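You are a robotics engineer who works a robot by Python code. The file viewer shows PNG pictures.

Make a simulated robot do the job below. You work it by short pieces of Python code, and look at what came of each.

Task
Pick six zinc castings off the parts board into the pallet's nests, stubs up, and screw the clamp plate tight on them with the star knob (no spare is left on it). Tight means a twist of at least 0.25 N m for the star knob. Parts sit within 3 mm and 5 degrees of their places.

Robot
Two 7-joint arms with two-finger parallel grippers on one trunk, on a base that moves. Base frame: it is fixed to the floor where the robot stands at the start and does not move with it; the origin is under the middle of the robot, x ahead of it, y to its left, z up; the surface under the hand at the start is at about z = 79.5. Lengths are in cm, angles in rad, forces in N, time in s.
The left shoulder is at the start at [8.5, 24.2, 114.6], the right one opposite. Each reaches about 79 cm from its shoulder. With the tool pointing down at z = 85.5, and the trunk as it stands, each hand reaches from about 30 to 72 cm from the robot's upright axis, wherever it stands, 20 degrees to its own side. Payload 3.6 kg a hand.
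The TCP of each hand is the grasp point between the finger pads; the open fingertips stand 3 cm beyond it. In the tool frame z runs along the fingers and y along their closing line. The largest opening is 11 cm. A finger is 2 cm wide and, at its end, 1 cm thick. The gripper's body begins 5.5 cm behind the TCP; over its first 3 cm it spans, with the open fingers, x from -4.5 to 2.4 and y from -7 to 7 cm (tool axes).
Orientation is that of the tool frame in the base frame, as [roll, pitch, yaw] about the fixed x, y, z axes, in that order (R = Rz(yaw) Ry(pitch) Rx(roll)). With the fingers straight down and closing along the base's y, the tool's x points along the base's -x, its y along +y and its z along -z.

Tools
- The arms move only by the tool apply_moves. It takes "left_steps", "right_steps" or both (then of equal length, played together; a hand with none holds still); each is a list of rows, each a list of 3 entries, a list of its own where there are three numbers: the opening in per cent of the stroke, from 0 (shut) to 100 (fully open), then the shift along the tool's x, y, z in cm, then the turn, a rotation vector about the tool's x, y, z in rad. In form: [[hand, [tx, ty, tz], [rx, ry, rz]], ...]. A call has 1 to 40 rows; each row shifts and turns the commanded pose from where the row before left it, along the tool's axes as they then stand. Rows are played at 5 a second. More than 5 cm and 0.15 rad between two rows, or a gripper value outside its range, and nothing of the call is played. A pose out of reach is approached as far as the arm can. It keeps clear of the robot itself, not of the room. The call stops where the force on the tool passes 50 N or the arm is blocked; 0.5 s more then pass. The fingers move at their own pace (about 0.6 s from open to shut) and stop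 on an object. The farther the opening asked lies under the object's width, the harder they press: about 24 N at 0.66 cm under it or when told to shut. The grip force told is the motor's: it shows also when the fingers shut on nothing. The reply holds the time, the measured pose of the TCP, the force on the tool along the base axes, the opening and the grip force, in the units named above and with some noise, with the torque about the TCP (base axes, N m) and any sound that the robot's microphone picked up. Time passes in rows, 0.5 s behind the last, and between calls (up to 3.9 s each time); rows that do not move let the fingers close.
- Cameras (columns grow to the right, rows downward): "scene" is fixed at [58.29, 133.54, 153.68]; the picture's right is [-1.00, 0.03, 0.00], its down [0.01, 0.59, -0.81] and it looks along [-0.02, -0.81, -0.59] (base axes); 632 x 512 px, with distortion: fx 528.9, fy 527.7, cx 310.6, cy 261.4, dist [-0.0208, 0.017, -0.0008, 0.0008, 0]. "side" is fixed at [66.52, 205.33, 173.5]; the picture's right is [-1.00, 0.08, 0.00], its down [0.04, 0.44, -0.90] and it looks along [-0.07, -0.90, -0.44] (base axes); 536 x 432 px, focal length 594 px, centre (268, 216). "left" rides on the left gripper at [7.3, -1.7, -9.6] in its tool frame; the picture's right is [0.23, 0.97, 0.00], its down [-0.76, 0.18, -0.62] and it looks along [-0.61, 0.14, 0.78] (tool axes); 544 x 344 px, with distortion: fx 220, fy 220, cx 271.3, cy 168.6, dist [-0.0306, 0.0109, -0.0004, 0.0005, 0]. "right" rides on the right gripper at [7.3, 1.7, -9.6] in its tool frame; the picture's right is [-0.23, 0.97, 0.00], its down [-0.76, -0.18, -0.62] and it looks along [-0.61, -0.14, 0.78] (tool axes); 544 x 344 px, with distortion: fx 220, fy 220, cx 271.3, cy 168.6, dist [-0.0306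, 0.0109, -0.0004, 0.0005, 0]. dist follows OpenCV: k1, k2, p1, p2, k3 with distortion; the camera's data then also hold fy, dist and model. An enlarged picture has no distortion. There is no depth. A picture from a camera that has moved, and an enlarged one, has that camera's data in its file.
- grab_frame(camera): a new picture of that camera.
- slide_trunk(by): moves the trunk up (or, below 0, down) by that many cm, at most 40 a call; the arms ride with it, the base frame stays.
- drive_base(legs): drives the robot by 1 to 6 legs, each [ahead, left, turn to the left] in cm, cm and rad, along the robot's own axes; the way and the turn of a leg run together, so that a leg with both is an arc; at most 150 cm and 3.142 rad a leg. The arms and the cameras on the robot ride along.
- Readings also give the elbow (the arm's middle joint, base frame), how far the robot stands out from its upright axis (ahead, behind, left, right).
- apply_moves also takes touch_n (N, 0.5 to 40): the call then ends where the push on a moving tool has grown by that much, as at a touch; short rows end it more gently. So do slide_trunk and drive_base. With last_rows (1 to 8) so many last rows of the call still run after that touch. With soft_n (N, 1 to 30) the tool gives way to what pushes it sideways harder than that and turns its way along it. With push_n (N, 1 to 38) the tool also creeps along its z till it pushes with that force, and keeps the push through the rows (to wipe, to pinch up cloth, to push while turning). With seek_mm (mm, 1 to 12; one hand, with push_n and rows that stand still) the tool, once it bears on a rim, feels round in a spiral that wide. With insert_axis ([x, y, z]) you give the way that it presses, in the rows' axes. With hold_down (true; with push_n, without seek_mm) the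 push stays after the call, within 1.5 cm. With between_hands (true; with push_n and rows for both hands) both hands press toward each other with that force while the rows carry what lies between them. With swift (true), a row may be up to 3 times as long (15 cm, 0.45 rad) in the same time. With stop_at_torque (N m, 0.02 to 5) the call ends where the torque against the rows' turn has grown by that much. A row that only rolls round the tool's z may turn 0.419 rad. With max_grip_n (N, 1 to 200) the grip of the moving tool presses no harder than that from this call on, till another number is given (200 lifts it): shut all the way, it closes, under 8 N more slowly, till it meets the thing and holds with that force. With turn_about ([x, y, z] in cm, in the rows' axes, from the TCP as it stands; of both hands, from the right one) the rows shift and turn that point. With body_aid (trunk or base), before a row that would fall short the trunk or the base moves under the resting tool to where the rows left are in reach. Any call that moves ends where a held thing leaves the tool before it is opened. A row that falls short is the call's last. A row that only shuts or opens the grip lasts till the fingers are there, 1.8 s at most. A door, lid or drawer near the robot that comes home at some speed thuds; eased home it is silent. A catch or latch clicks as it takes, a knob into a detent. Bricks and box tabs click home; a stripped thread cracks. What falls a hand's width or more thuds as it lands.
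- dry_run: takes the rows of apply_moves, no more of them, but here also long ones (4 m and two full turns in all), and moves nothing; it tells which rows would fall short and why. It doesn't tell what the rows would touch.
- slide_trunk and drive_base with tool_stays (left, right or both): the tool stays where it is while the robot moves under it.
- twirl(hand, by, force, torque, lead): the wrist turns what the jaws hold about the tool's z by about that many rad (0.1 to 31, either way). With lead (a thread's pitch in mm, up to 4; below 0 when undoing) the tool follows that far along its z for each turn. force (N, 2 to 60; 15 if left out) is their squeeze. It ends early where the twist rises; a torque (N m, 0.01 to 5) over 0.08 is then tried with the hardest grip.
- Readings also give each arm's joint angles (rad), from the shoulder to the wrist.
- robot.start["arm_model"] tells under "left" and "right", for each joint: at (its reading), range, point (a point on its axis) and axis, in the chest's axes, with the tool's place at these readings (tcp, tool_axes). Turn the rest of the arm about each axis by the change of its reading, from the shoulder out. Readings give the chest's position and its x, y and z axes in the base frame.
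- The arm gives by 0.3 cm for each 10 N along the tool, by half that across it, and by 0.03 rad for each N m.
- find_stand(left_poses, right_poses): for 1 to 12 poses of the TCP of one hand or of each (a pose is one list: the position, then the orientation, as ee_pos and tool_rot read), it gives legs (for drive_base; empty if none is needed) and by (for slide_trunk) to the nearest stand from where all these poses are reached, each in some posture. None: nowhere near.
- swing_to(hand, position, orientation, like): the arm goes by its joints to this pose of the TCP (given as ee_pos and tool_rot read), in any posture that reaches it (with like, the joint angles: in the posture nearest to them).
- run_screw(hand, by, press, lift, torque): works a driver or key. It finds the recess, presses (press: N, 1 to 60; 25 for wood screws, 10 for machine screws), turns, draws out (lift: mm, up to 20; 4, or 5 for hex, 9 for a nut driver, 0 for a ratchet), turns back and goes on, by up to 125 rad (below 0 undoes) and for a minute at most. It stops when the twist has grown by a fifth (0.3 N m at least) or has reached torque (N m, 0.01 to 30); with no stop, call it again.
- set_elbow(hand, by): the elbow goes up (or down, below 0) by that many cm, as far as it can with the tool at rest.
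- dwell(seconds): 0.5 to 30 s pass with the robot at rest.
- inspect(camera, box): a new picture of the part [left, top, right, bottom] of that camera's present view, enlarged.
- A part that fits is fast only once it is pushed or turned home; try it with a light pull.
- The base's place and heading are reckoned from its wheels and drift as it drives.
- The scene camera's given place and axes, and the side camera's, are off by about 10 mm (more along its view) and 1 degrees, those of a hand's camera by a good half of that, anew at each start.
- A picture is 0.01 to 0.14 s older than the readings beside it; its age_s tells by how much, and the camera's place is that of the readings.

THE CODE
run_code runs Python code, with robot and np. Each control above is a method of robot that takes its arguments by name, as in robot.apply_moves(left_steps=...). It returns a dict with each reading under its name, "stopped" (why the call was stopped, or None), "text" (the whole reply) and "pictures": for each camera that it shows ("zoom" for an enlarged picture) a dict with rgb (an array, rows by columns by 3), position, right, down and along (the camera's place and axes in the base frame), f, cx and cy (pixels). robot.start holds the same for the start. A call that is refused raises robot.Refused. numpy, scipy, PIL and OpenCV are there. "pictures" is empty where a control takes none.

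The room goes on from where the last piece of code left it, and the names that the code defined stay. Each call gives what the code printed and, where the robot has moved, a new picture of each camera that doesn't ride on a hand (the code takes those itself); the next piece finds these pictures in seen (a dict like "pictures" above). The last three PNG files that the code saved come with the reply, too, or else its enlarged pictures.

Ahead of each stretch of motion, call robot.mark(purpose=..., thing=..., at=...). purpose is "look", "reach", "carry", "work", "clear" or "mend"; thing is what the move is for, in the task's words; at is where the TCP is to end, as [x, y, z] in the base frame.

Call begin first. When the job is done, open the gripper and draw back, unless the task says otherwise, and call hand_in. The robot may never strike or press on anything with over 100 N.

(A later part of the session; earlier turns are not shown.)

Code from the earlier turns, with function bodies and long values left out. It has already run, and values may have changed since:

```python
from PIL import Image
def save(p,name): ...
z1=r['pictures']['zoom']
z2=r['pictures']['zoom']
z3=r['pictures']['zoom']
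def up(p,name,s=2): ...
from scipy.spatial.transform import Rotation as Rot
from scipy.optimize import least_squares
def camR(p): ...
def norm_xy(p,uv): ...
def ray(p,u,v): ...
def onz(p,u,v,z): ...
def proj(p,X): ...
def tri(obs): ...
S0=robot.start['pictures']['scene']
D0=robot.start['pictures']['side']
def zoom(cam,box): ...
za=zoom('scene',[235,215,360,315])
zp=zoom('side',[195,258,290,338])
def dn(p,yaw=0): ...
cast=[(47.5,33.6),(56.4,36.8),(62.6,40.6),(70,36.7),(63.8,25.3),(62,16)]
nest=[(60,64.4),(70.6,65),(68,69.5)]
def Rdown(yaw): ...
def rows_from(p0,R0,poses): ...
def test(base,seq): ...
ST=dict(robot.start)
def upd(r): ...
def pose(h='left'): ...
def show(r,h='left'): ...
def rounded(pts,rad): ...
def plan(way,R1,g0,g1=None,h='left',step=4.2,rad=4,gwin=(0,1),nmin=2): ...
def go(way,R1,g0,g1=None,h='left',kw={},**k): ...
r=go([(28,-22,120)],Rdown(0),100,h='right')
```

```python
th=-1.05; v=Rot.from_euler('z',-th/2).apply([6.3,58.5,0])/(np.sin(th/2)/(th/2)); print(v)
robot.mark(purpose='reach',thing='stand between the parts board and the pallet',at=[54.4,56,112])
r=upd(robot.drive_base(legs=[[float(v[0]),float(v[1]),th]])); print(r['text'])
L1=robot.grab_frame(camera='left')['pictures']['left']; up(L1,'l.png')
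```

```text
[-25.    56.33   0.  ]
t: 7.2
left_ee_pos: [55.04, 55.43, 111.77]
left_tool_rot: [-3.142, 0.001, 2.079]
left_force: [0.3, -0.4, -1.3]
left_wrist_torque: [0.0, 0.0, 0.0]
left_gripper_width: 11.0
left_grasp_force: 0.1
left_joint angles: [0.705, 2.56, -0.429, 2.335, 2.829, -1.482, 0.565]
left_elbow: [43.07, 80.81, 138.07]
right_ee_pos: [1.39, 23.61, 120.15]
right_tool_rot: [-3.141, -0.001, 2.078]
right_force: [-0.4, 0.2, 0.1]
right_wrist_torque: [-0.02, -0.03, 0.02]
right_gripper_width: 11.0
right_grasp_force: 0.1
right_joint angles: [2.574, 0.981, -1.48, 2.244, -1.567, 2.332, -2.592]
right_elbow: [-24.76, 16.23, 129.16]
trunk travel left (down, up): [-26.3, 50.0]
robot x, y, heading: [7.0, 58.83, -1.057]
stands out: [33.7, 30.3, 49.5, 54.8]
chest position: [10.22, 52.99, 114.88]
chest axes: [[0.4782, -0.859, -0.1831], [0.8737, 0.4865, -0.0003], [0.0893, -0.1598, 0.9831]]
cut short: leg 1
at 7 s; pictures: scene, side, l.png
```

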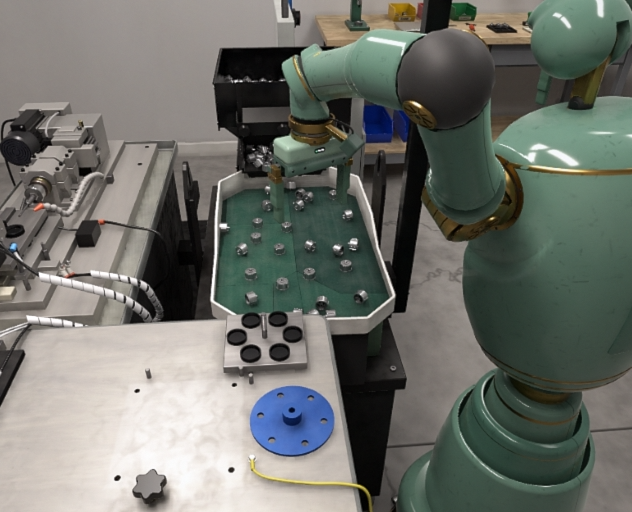

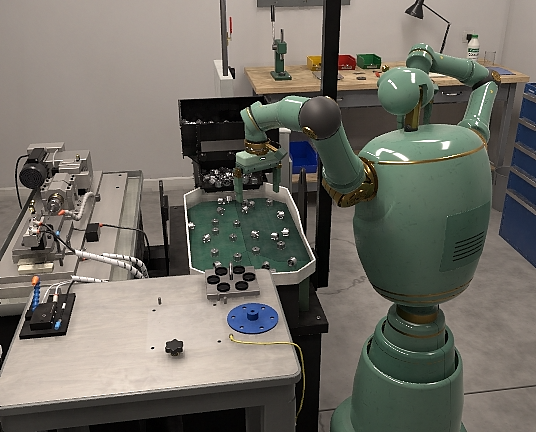

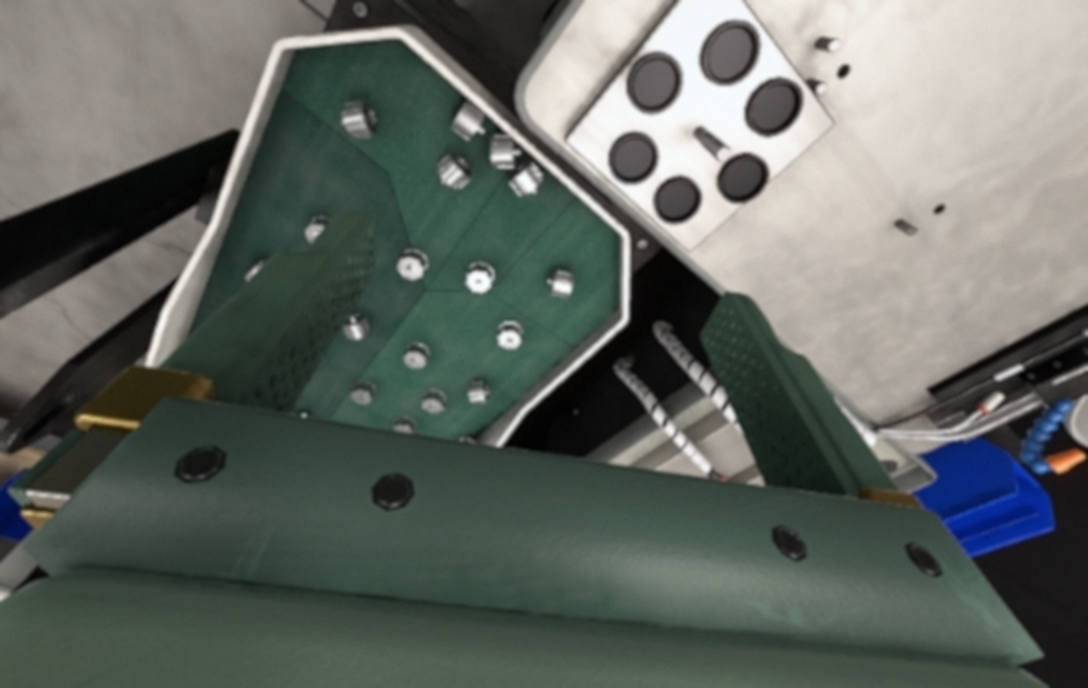

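```python
print(r['stopped'], r.keys())
W={'scene':(632,512),'side':(536,432),'left':(544,344),'right':(544,344)}
def zc(cam,u,v,m):
    w,h=W[cam]; bw,bh=w/m,h/m
    l=np.clip(u-bw/2,0,w-bw); t=np.clip(v-bh/2,0,h-bh)
    return zoom(cam,[l,t,l+bw,t+bh])
L1a=zc('left',352,62,2.9); L1b=zc('left',235,165,3.2); L1c=zc('left',355,70,6)
for p in (L1a,L1b,L1c,L1): print({k:v for k,v in p.items() if k!='rgb'},p['rgb'].shape)
up(L1a,'a.png'); up(L1b,'b.png')
S1f=zc('scene',310,185,5); up(S1f,'c.png')
T1=pose()
```

```text
None dict_keys(['stopped', 'text', 't', 'left_ee_pos', 'left_tool_rot', 'left_force', 'left_wrist_torque', 'left_gripper_width', 'left_grasp_force', 'left_joint angles', 'left_elbow', 'right_ee_pos', 'right_tool_rot', 'right_force', 'right_wrist_torque', 'right_gripper_width', 'right_grasp_force', 'right_joint angles', 'right_elbow', 'trunk travel left (down, up)', 'robot x, y, heading', 'stands out', 'chest position', 'chest axes', 'cut short', 'pictures'])
{'position': array([ 50.1 ,  61.15, 121.47]), 'right': array([ 0.74,  0.67, -0.  ]), 'down': array([ 0.53, -0.58,  0.62]), 'along': array([ 0.42, -0.46, -0.78]), 'f': 624.6, 'cx': 38.4, 'cy': 480.0, 'age_s': 0.02} (346, 544, 3)
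{'position': array([ 50.1 ,  61.15, 121.47]), 'right': array([ 0.74,  0.67, -0.  ]), 'down': array([ 0.53, -0.58,  0.62]), 'along': array([ 0.42, -0.46, -0.78]), 'f': 696.8, 'cx': 388.7, 'cy': 184.1, 'age_s': 0.02} (346, 544, 3)
{'position': array([ 50.1 ,  61.15, 121.47]), 'right': array([ 0.74,  0.67, -0.  ]), 'down': array([ 0.53, -0.58,  0.62]), 'along': array([ 0.42, -0.46, -0.78]), 'f': 1273.7, 'cx': -218.5, 'cy': 749.6, 'age_s': 0.02} (346, 544, 3)
{'position': array([ 50.1 ,  61.15, 121.47]), 'right': array([ 0.74,  0.67, -0.  ]), 'down': array([ 0.53, -0.58,  0.62]), 'along': array([ 0.42, -0.46, -0.78]), 'f': 220.0, 'cx': 271.3, 'cy': 168.6, 'fy': 220.0, 'dist': array([-0.03,  0.01, -0.  ,  0.  ,  0.  ]), 'model': 'radial', 'age_s': 0.02} (344, 544, 3)
at 7 s; pictures: a.png, b.png, c.png
```

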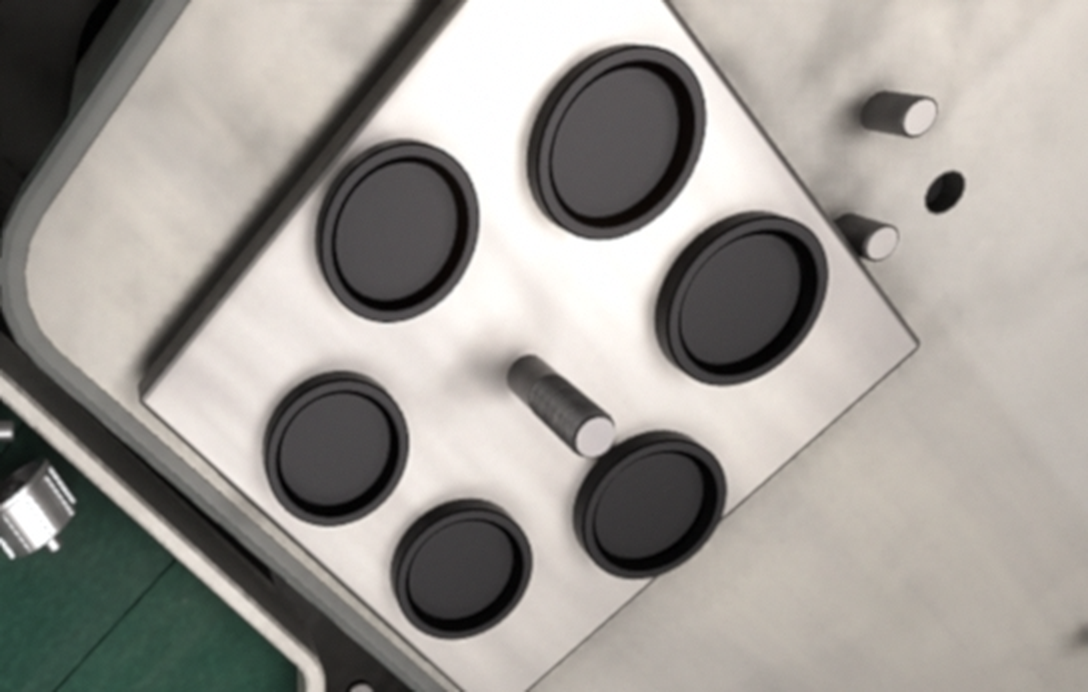

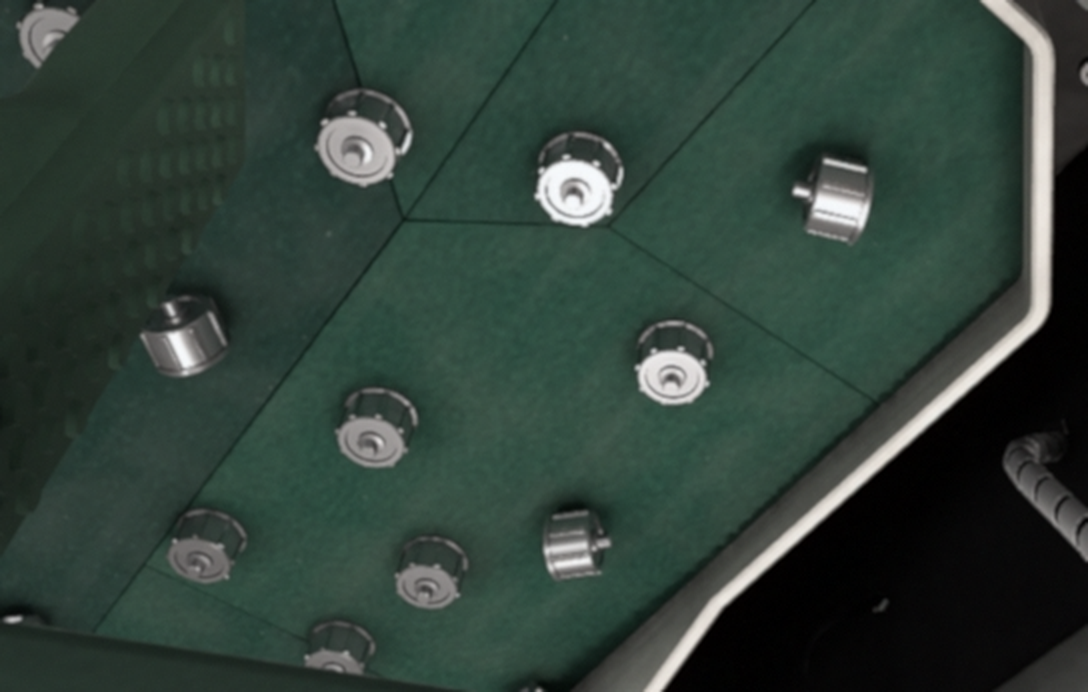

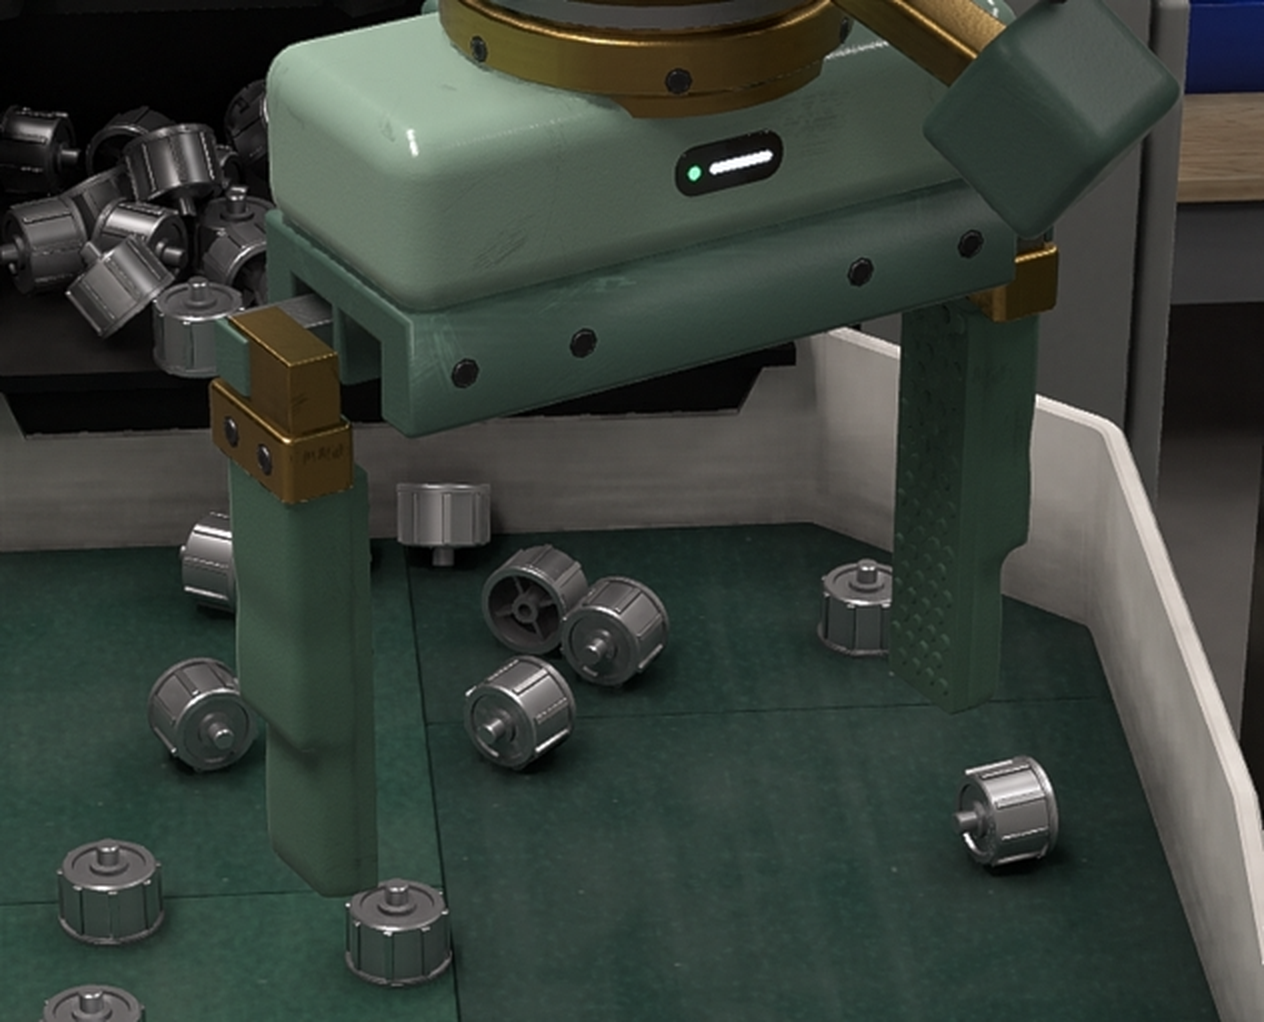

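```python
D1f=zc('side',259,170,6); up(D1f,'a.png')
L1d=zc('left',150,175,2.2); up(L1d,'b.png')
L1e=zc('left',410,215,2.2); up(L1e,'c.png')
```

```text
at 7 s; pictures: a.png, b.png, c.png
```

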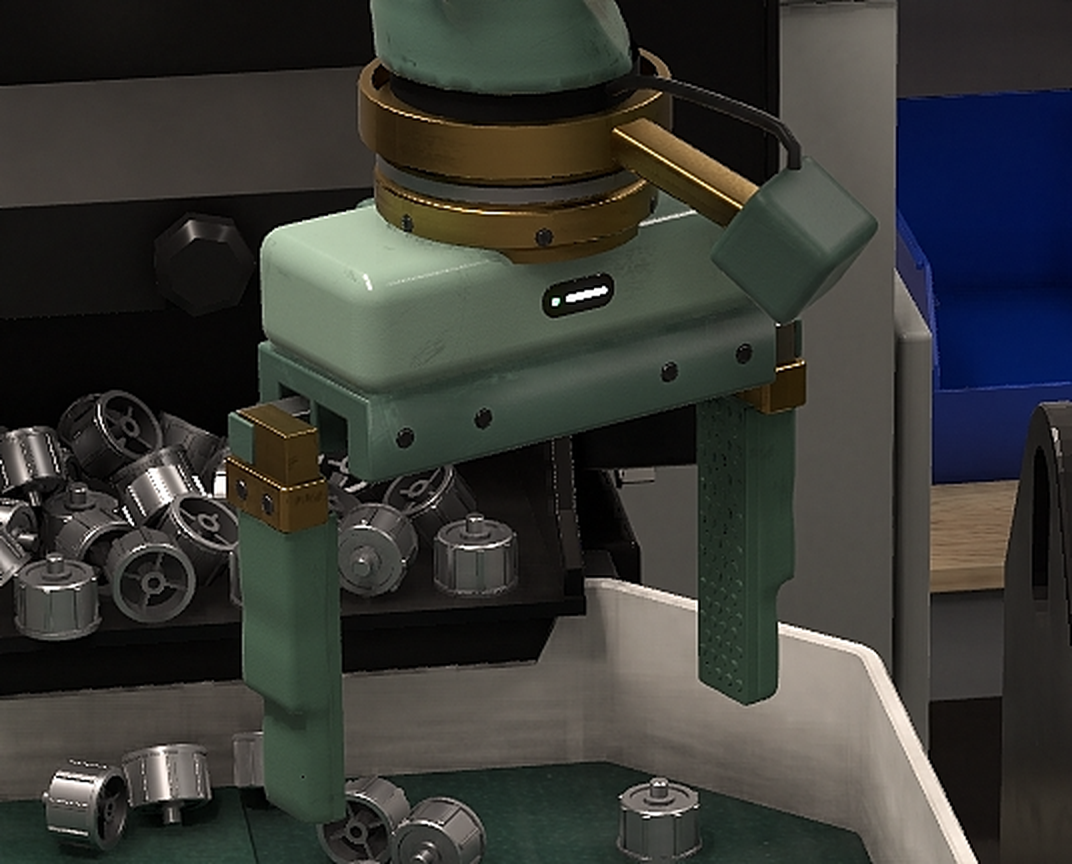

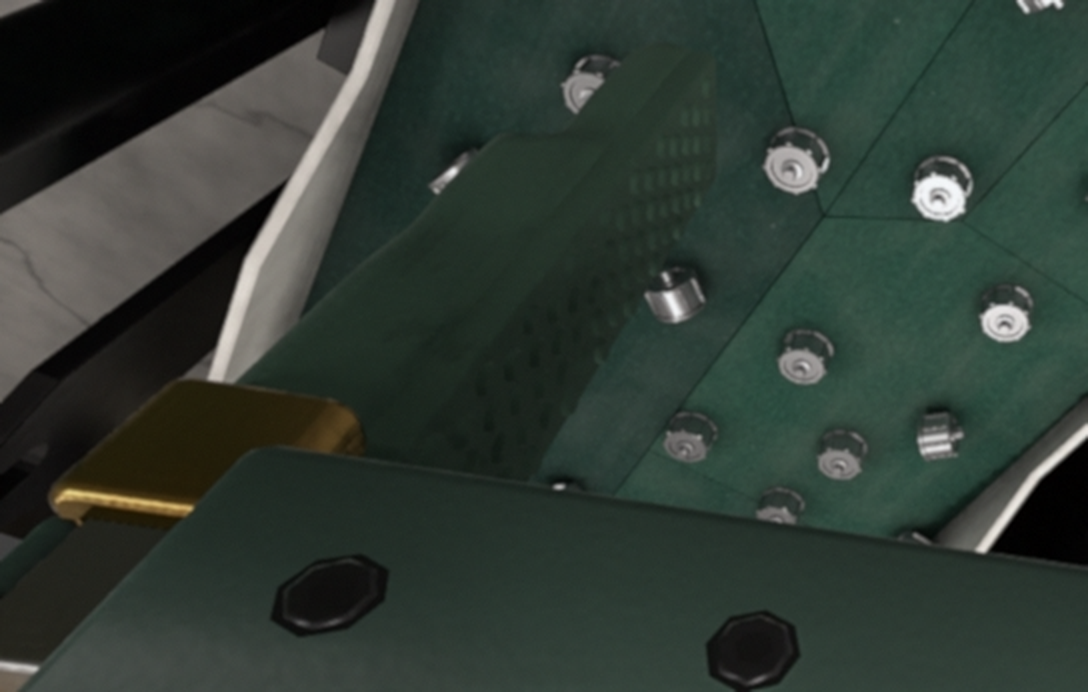

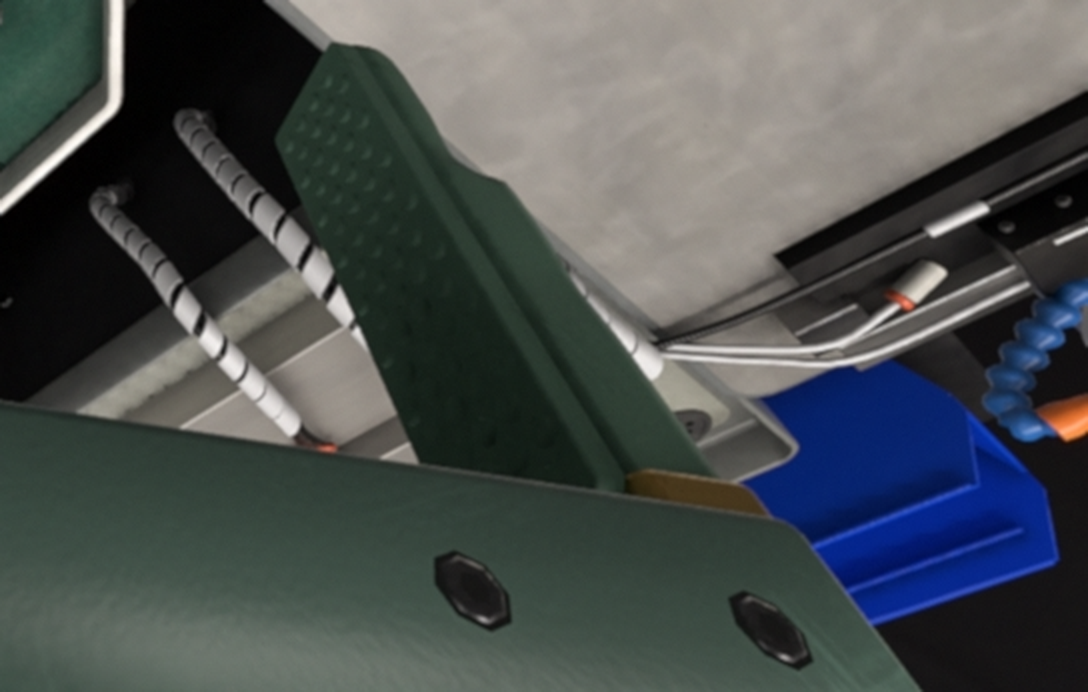

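```python
OBS=[]  # (cam, pic, name, u, v, sigma_px, toolpose or None)
def add(cam,p,s,d,T=None,sig=2.0):
    for k,(u,v) in d.items(): OBS.append((cam,p,k,u/s,v/s,sig/s if s>1 else sig*0.6,T))
add('scene',z2,1,dict(stud=(284,97),pin1=(167,369),pin2=(218,407),hole1=(134,458),cPM=(98,103),cMM=(479,85),cPP=(79,368),cMP=(506,343)))
add('side',zp,2,dict(stud=(408,47),pin1=(275,390),pin2=(349,425),hole1=(236,507),cPM=(129,129),cMM=(657,87),cPP=(155,397),cMP=(722,350),hub=(646,574)))
add('scene',z3,1,dict(hub=(479.5,212)))
add('left',L1a,2,dict(stud=(595,436),pin1=(880,242),pin2=(919,117),hole1=(945,192),cMM=(142,402),cPP=(920,345)))
add('scene',za,2,dict(J1=(624,575),J2=(385,701),A=(1124,467),B=(752,552),C=(478,650),D=(155,553),E=(446,305),F=(210,191),G=(520,83)))
add('left',L1b,2,dict(J1=(404,219),J2=(610,227),A=(47,47),B=(352,158),C=(573,199),D=(672,384),E=(368,448),F=(425,594),G=(195,567)))
add('left',L1d,2,dict(tPM=(714,52),tMM=(718,168),sc1=(328,596),sc2=(752,652)),T1,4)
add('left',L1e,2,dict(tPP=(332,43),tMP=(275,141),sc3=(474,592),sc4=(772,631)),T1,4)
add('scene',S1f,2,dict(tPM=(950,712),tMM=(890,673),sc4=(465,374),sc3=(584,343),sc2=(861,272),sc1=(971,243)),T1,3)
add('side',D1f,2,dict(tPM=(745,705),tMM=(699,677),sc4=(405,438),sc3=(483,419),sc2=(670,372),sc1=(744,354)),T1,3)
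CAL={c:np.zeros(6) for c in ('left','scene','side')}
TP=np.array([2.4,-6.3,5.5,3.0,0.95]); PT={}
def fix(cam,p,e=None):
    e=CAL[cam] if e is None else e; R=camR(p); R2=R@Rot.from_rotvec(e[3:]).as_matrix()
    q=dict(p); q['position']=np.array(p['position'])+R@e[:3]; q['right'],q['down'],q['along']=R2.T; return q
def toolpt(k,tp):
    if k[:2]=='sc': return np.array([tp[0],{'1':-tp[2],'2':-tp[3],'3':tp[3],'4':tp[2]}[k[2]],tp[1]])
    w=float(k[3:]) if len(k)>3 else 11.0
    return np.array([tp[4]*(1 if k[1]=='P' else -1),w/2*(1 if k[2]=='P' else -1),3.0])
def bundle(verbose=True):
    global TP
    names=sorted({o[2] for o in OBS if o[6] is None and sum(1 for q in OBS if q[2]==o[2])>1})
    for n in names:
        if n not in PT: PT[n]=tri([(fix(o[0],o[1]),o[3],o[4]) for o in OBS if o[2]==n])[0]
    cams=list(CAL); use=[o for o in OBS if o[6] is not None or o[2] in names]
    x0=np.r_[np.concatenate([CAL[c] for c in cams]),TP,np.concatenate([PT[n] for n in names])]
    pri=np.r_[[.6]*3,[.012]*3,[2]*3,[.03]*3,[2.5]*3,[.03]*3]
    def res(x):
        out=[];cache={}
        for cam,p,k,u,v,sg,T in use:
            if id(p) not in cache: i=cams.index(cam); cache[id(p)]=fix(cam,p,x[6*i:6*i+6])
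            X=T[0]+T[1].apply(toolpt(k,x[18:23])) if T is not None else x[23+3*names.index(k):26+3*names.index(k)]
            d=np.linalg.norm(X-p['position']); s=np.hypot(sg,(0.015/d+0.0005)*p['f'] if (cam=='left' or T is not None) else 0)
            out+=list((proj(cache[id(p)],X)[0]-[u,v])/s)
        return np.r_[out,x[:18]/pri,(x[22]-1)/0.1]
    s=least_squares(res,x0,loss='soft_l1',f_scale=2,x_scale='jac'); x=s.x; sd=np.sqrt(np.diag(np.linalg.pinv(s.jac.T@s.jac)))
    for i,c in enumerate(cams): CAL[c]=x[6*i:6*i+6]; print(c,CAL[c][:3],np.degrees(CAL[c][3:]),'sd',sd[6*i:6*i+3],np.degrees(sd[6*i+3:6*i+6]))
    TP=x[18:23]; print('tool',TP,'rms',np.sqrt(np.mean(s.fun**2)))
    for i,n in enumerate(names):
        PT[n]=x[23+3*i:26+3*i]
        if verbose: print(n,PT[n],sd[23+3*i:26+3*i])
    for i,o in enumerate(use):
        if np.hypot(*s.fun[2*i:2*i+2])>2.5: print('  big',o[0],o[2],s.fun[2*i:2*i+2])
bundle()
```

```text
left [-0.43 -0.08  0.72] [ 0.36 -0.25 -0.33] sd [0.05 0.12 0.07] [0.49 0.21 0.18]
scene [0.33 0.22 1.53] [1.3  0.53 0.04] sd [0.39 0.68 0.7 ] [0.44 0.26 0.26]
side [ 0.53  0.1  -0.18] [0.85 0.43 0.75] sd [0.87 1.36 1.36] [0.47 0.31 0.29]
tool [ 2.21 -6.29  4.59  2.52  0.93] rms 0.39940273901808804
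A [45.97 32.2  82.21] [0.17 0.42 0.42]
B [54.66 35.01 82.01] [0.17 0.37 0.4 ]
C [60.78 38.56 82.03] [0.19 0.32 0.38]
D [68.05 34.82 82.08] [0.24 0.36 0.41]
E [61.68 24.83 82.09] [0.23 0.51 0.5 ]
F [67.6  19.71 82.2 ] [0.28 0.56 0.54]
G [59.94 14.98 82.37] [0.25 0.76 0.63]
J1 [57.54 32.63 79.69] [0.19 0.41 0.44]
J2 [62.96 37.26 79.69] [0.21 0.35 0.41]
cMM [56.75 55.24 86.62] [0.13 0.2  0.26]
cMP [56.06 68.51 86.56] [0.13 0.3  0.33]
cPM [70.95 55.77 86.51] [0.21 0.42 0.37]
cPP [70.27 69.31 86.64] [0.19 0.22 0.26]
hole1 [68.37 71.75 84.91] [0.19 0.23 0.28]
hub [58.73 79.2  87.27] [0.15 0.34 0.38]
pin1 [67.29 69.65 86.86] [0.17 0.21 0.26]
pin2 [65.51 71.4  86.87] [0.16 0.22 0.26]
stud [63.51 62.28 92.24] [0.13 0.15 0.21]
at 7 s; pictures: none, as the robot has not moved
```

```python
def zat(cam,X,m):
    p={'scene':S0,'side':D0}.get(cam) or robot.grab_frame(camera=cam)['pictures'][cam]
    u,v=proj(fix(cam,p),X)[0]; return zc(cam,u,v,m)
c=PT['C']
robot.mark(purpose='reach',thing='first zinc casting',at=[float(c[0]),float(c[1]),83.4])
r=go([(c[0],c[1],94),(c[0],c[1],87.5)],Rdown(0),100,42,rad=6)
T2=pose(); L2=robot.grab_frame(camera='left')['pictures']['left']; up(L2,'a.png')
L2a=zat('left',c+[0,0,1.2],3); up(L2a,'b.png')
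S2=zat('scene',c+[0,0,6],5); up(S2,'c.png')
```

```text
stopped: None | t 9.8 pos [60.53, 38.6, 87.48] rot [3.141, -0.001, -3.138] F [0.4, -0.4, -0.9] T [-0.03, -0.01, -0.01] w 4.54 g 0.1
   q [-0.613, 2.342, 0.161, 1.967, 2.117, -0.815, 1.908] elbow [59.96, 58.01, 127.89] base [6.99, 58.81, -1.057] chest [10.07, 52.82, 114.86]
at 10 s; pictures: scene, side, a.png, b.png, c.png
```

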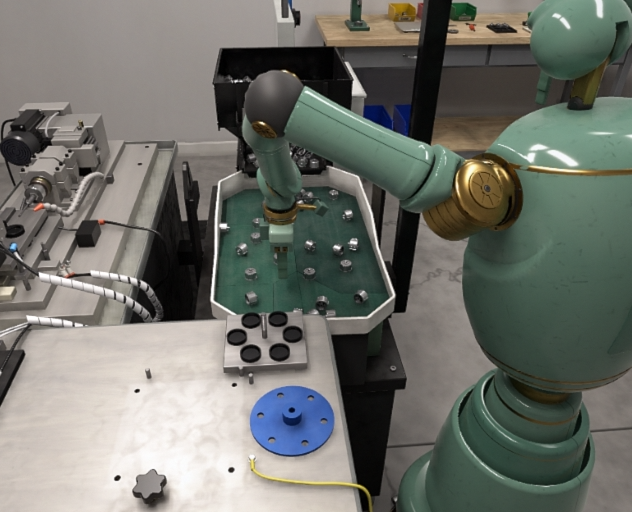

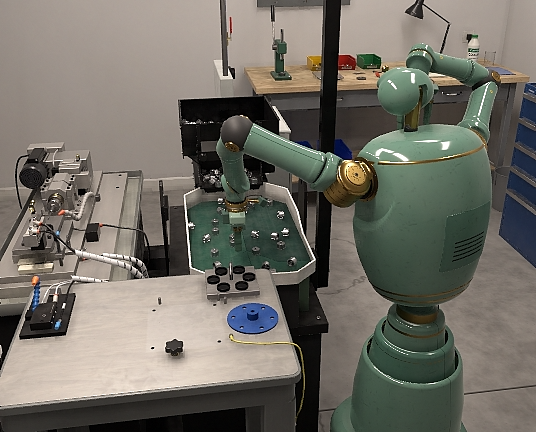

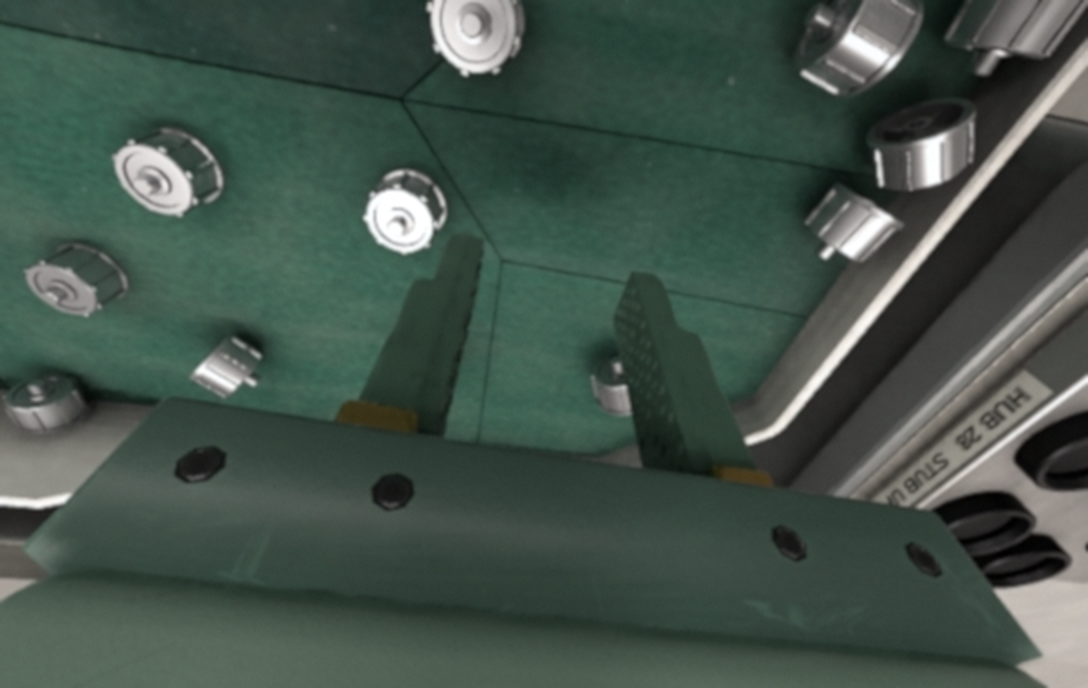

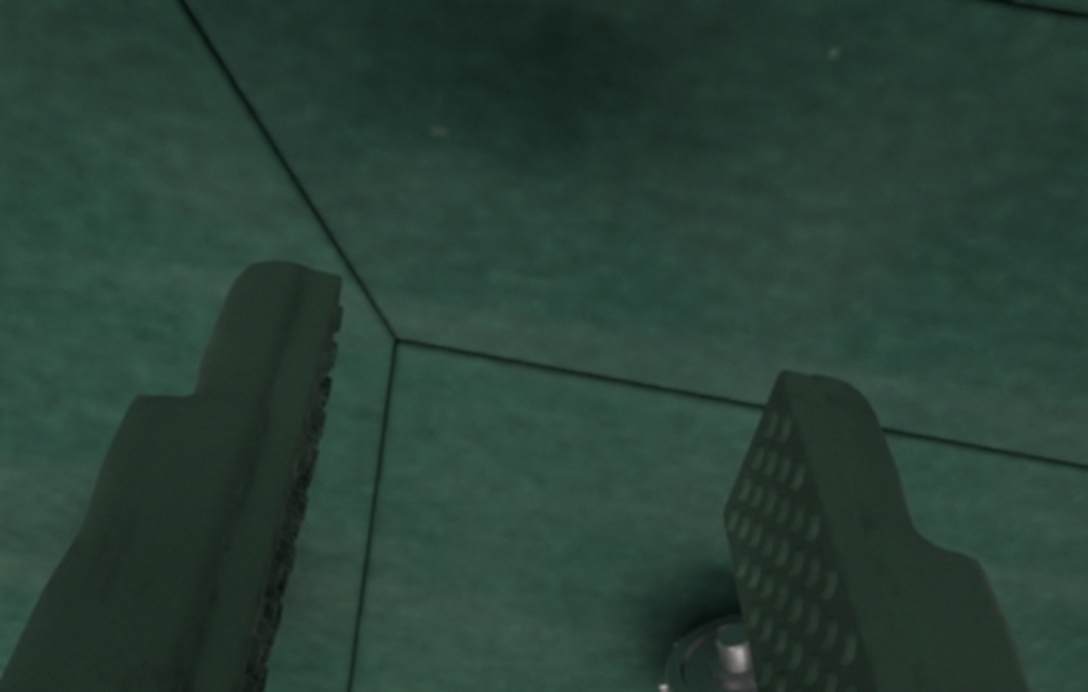

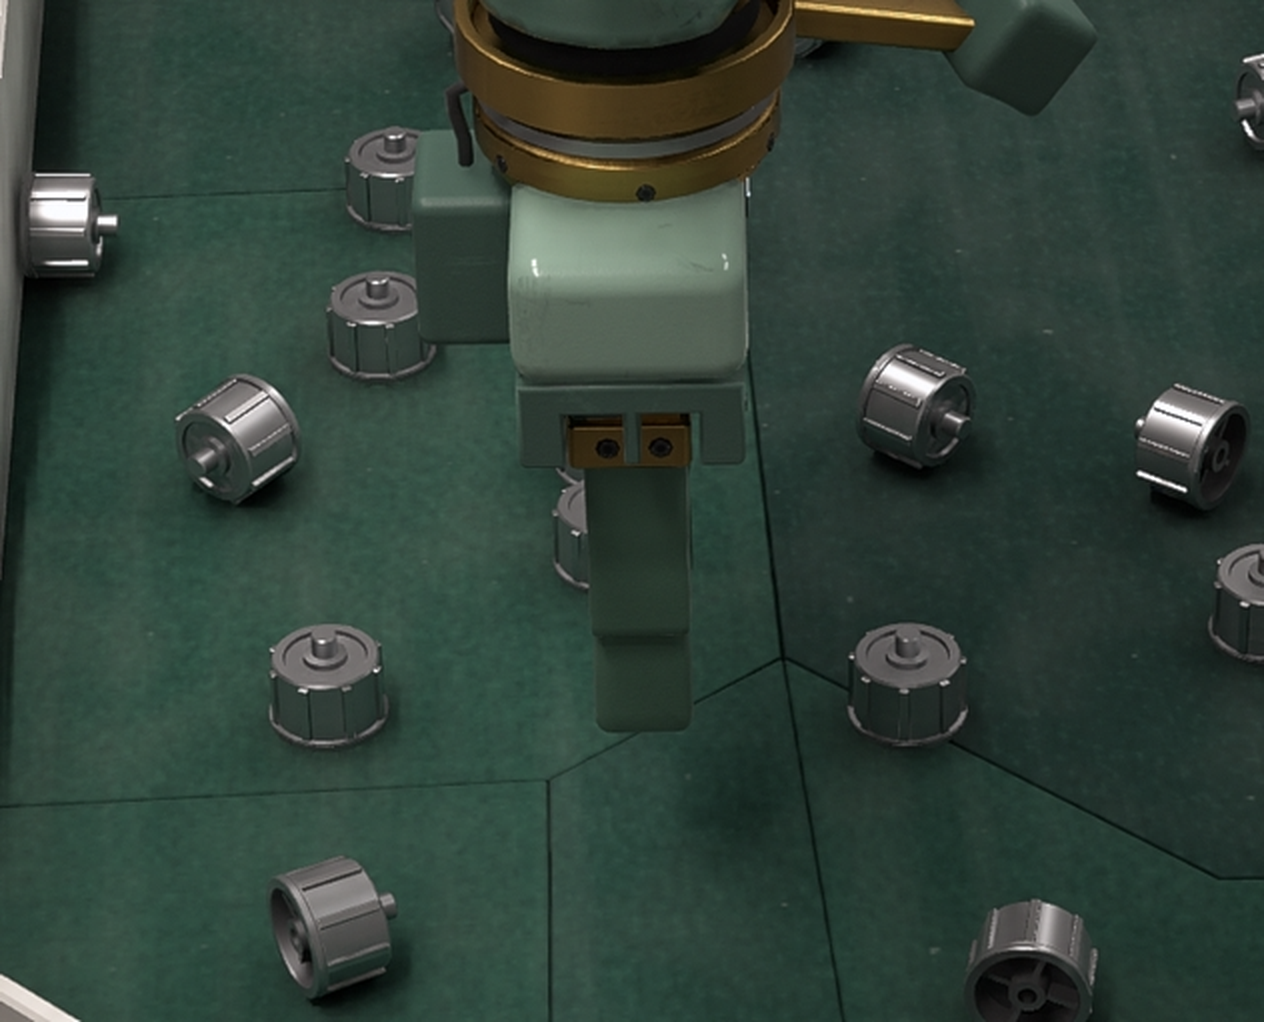

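```python
print(r['text'])
f=fix('left',L2)
for uv in [(473,20),(397,224),(148,184),(53,297)]: print(uv,onz(f,uv[0]/2,uv[1]/2,82.05))
for k in 'ABCDEFG': print(k,proj(f,PT[k])*2)
z1b=zoom('scene',[205,170,405,340]); s1b=zoom('side',[180,190,320,290])
im=Image.new('RGB',(1264,511)); im.paste(Image.fromarray(z1['rgb']),(0,0)); im.paste(Image.fromarray(z1b['rgb']),(632,0)); im.save('a.png')
up(s1b,'b.png')
L2b=robot.grab_frame(camera='left')['pictures']['left']; up(L2b,'c.png')
```

```text
t: 9.8
left_ee_pos: [60.53, 38.6, 87.48]
left_tool_rot: [3.141, -0.001, -3.138]
left_force: [0.4, -0.4, -0.9]
left_wrist_torque: [-0.03, -0.01, -0.01]
left_gripper_width: 4.54
left_grasp_force: 0.1
left_joint angles: [-0.613, 2.342, 0.161, 1.967, 2.117, -0.815, 1.908]
left_elbow: [59.96, 58.01, 127.89]
right_ee_pos: [1.38, 23.58, 120.15]
right_tool_rot: [-3.141, -0.001, 2.078]
right_force: [-0.1, 0.1, -0.8]
right_wrist_torque: [0.02, -0.03, -0.03]
right_gripper_width: 11.0
right_grasp_force: 0.1
right_joint angles: [2.578, 0.979, -1.48, 2.243, -1.566, 2.334, -2.594]
right_elbow: [-24.5, 16.08, 129.5]
left joints allow a turn about the tool's z of: [5.061, -1.396]
trunk travel left (down, up): [-26.3, 50.0]
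robot x, y, heading: [6.99, 58.81, -1.057]
stands out: [49.7, 30.3, 53.9, 54.8]
chest position: [10.07, 52.82, 114.86]
chest axes: [[0.4782, -0.8587, -0.1842], [0.8737, 0.4865, -0.0001], [0.0897, -0.1609, 0.9829]]
(473, 20) [54.73 34.83 82.05]
(397, 224) [61.15 33.06 82.05]
(148, 184) [61.63 24.81 82.05]
(53, 297) [67.51 19.61 82.05]
A [[  306.76 -1207.03]]
B [[480.07  18.97]]
C [[551.93 247.57]]
D [[431.29 374.35]]
E [[148.19 185.96]]
F [[ 53.42 301.47]]
G [[-335.91   20.22]]
at 10 s; pictures: a.png, b.png, c.png
```

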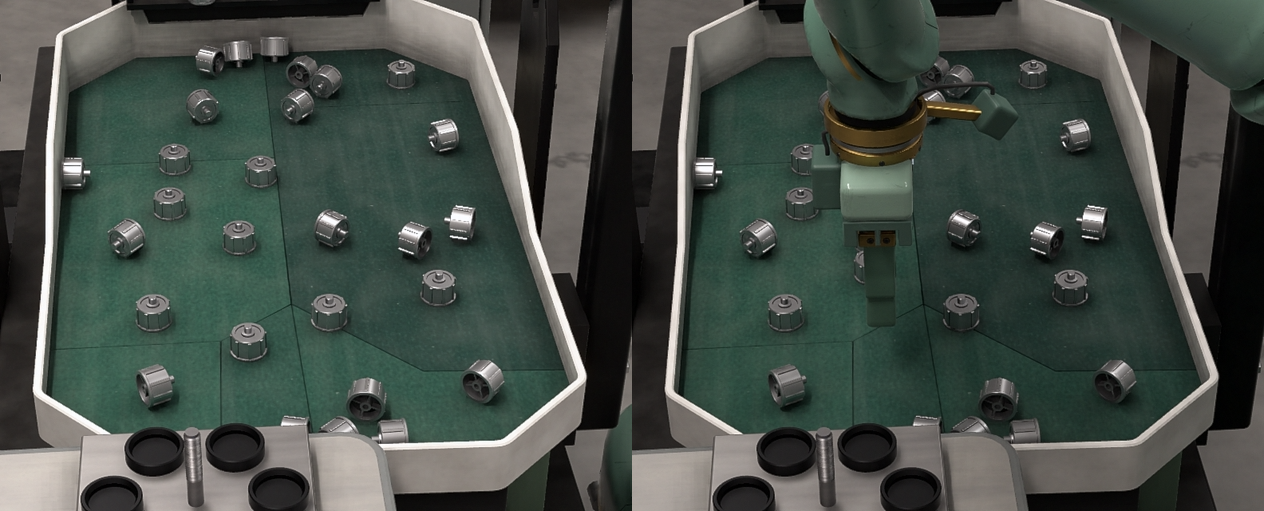

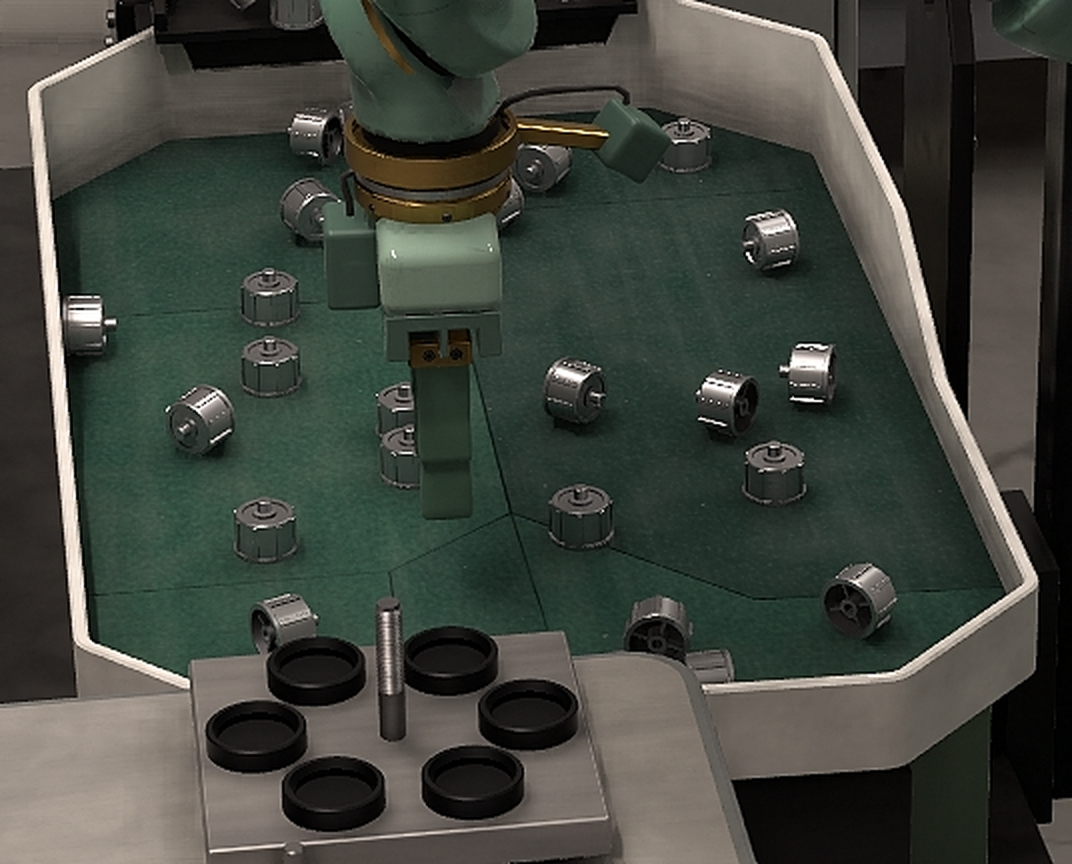

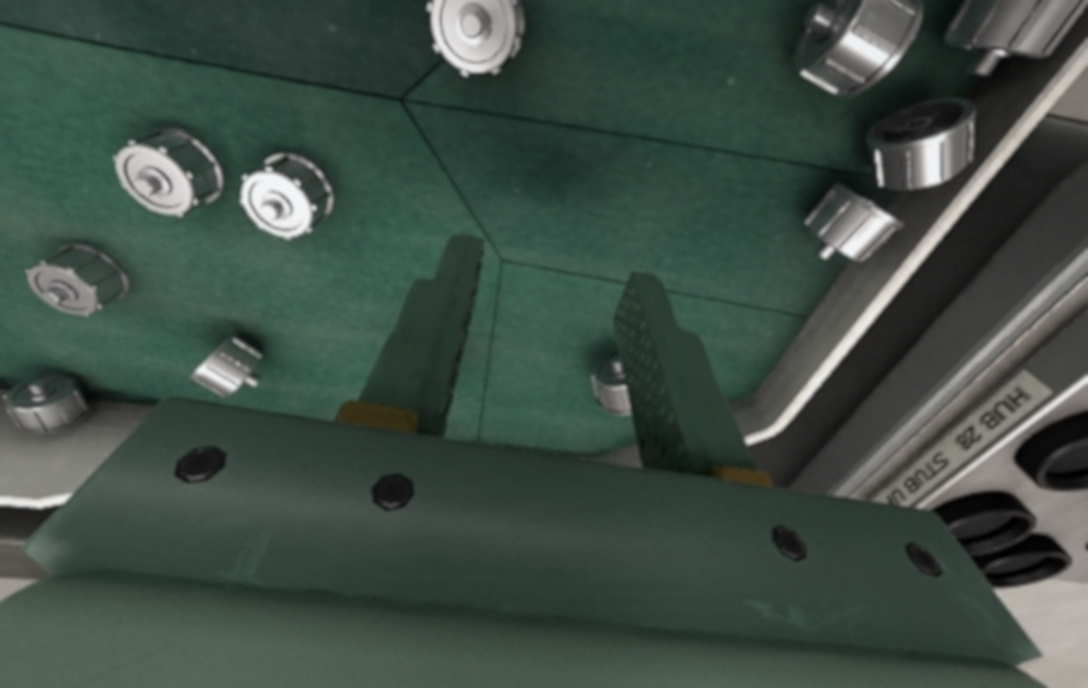

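```python
L2c=zc('left',88,110,3); up(L2c,'a.png')
L2d=zc('left',235,70,2.4); up(L2d,'b.png')
L2e=zc('left',280,140,4); up(L2e,'c.png')
print(L2['position'],L2b['position'],L2c['position'],L2d['position'],L2e['position'])
print(L2['along'].tolist(),L2b['along'].tolist(),L2c['along'].tolist())
print(robot.grab_frame(camera='left').keys())
print(onz(fix('left',L2b),271/2,210/2,82.05))
```

```text
[53.32 36.95 97.13] [53.31 36.96 97.14] [53.31 36.96 97.14] [53.31 36.96 97.14] [53.31 36.96 97.14]
[0.6047, 0.1448, -0.7831] [0.605, 0.1441, -0.783] [0.605, 0.1441, -0.783]
dict_keys(['stopped', 'text', 'taken', 'pictures'])
[61.63 28.76 82.05]
at 10 s; pictures: a.png, b.png, c.png
```

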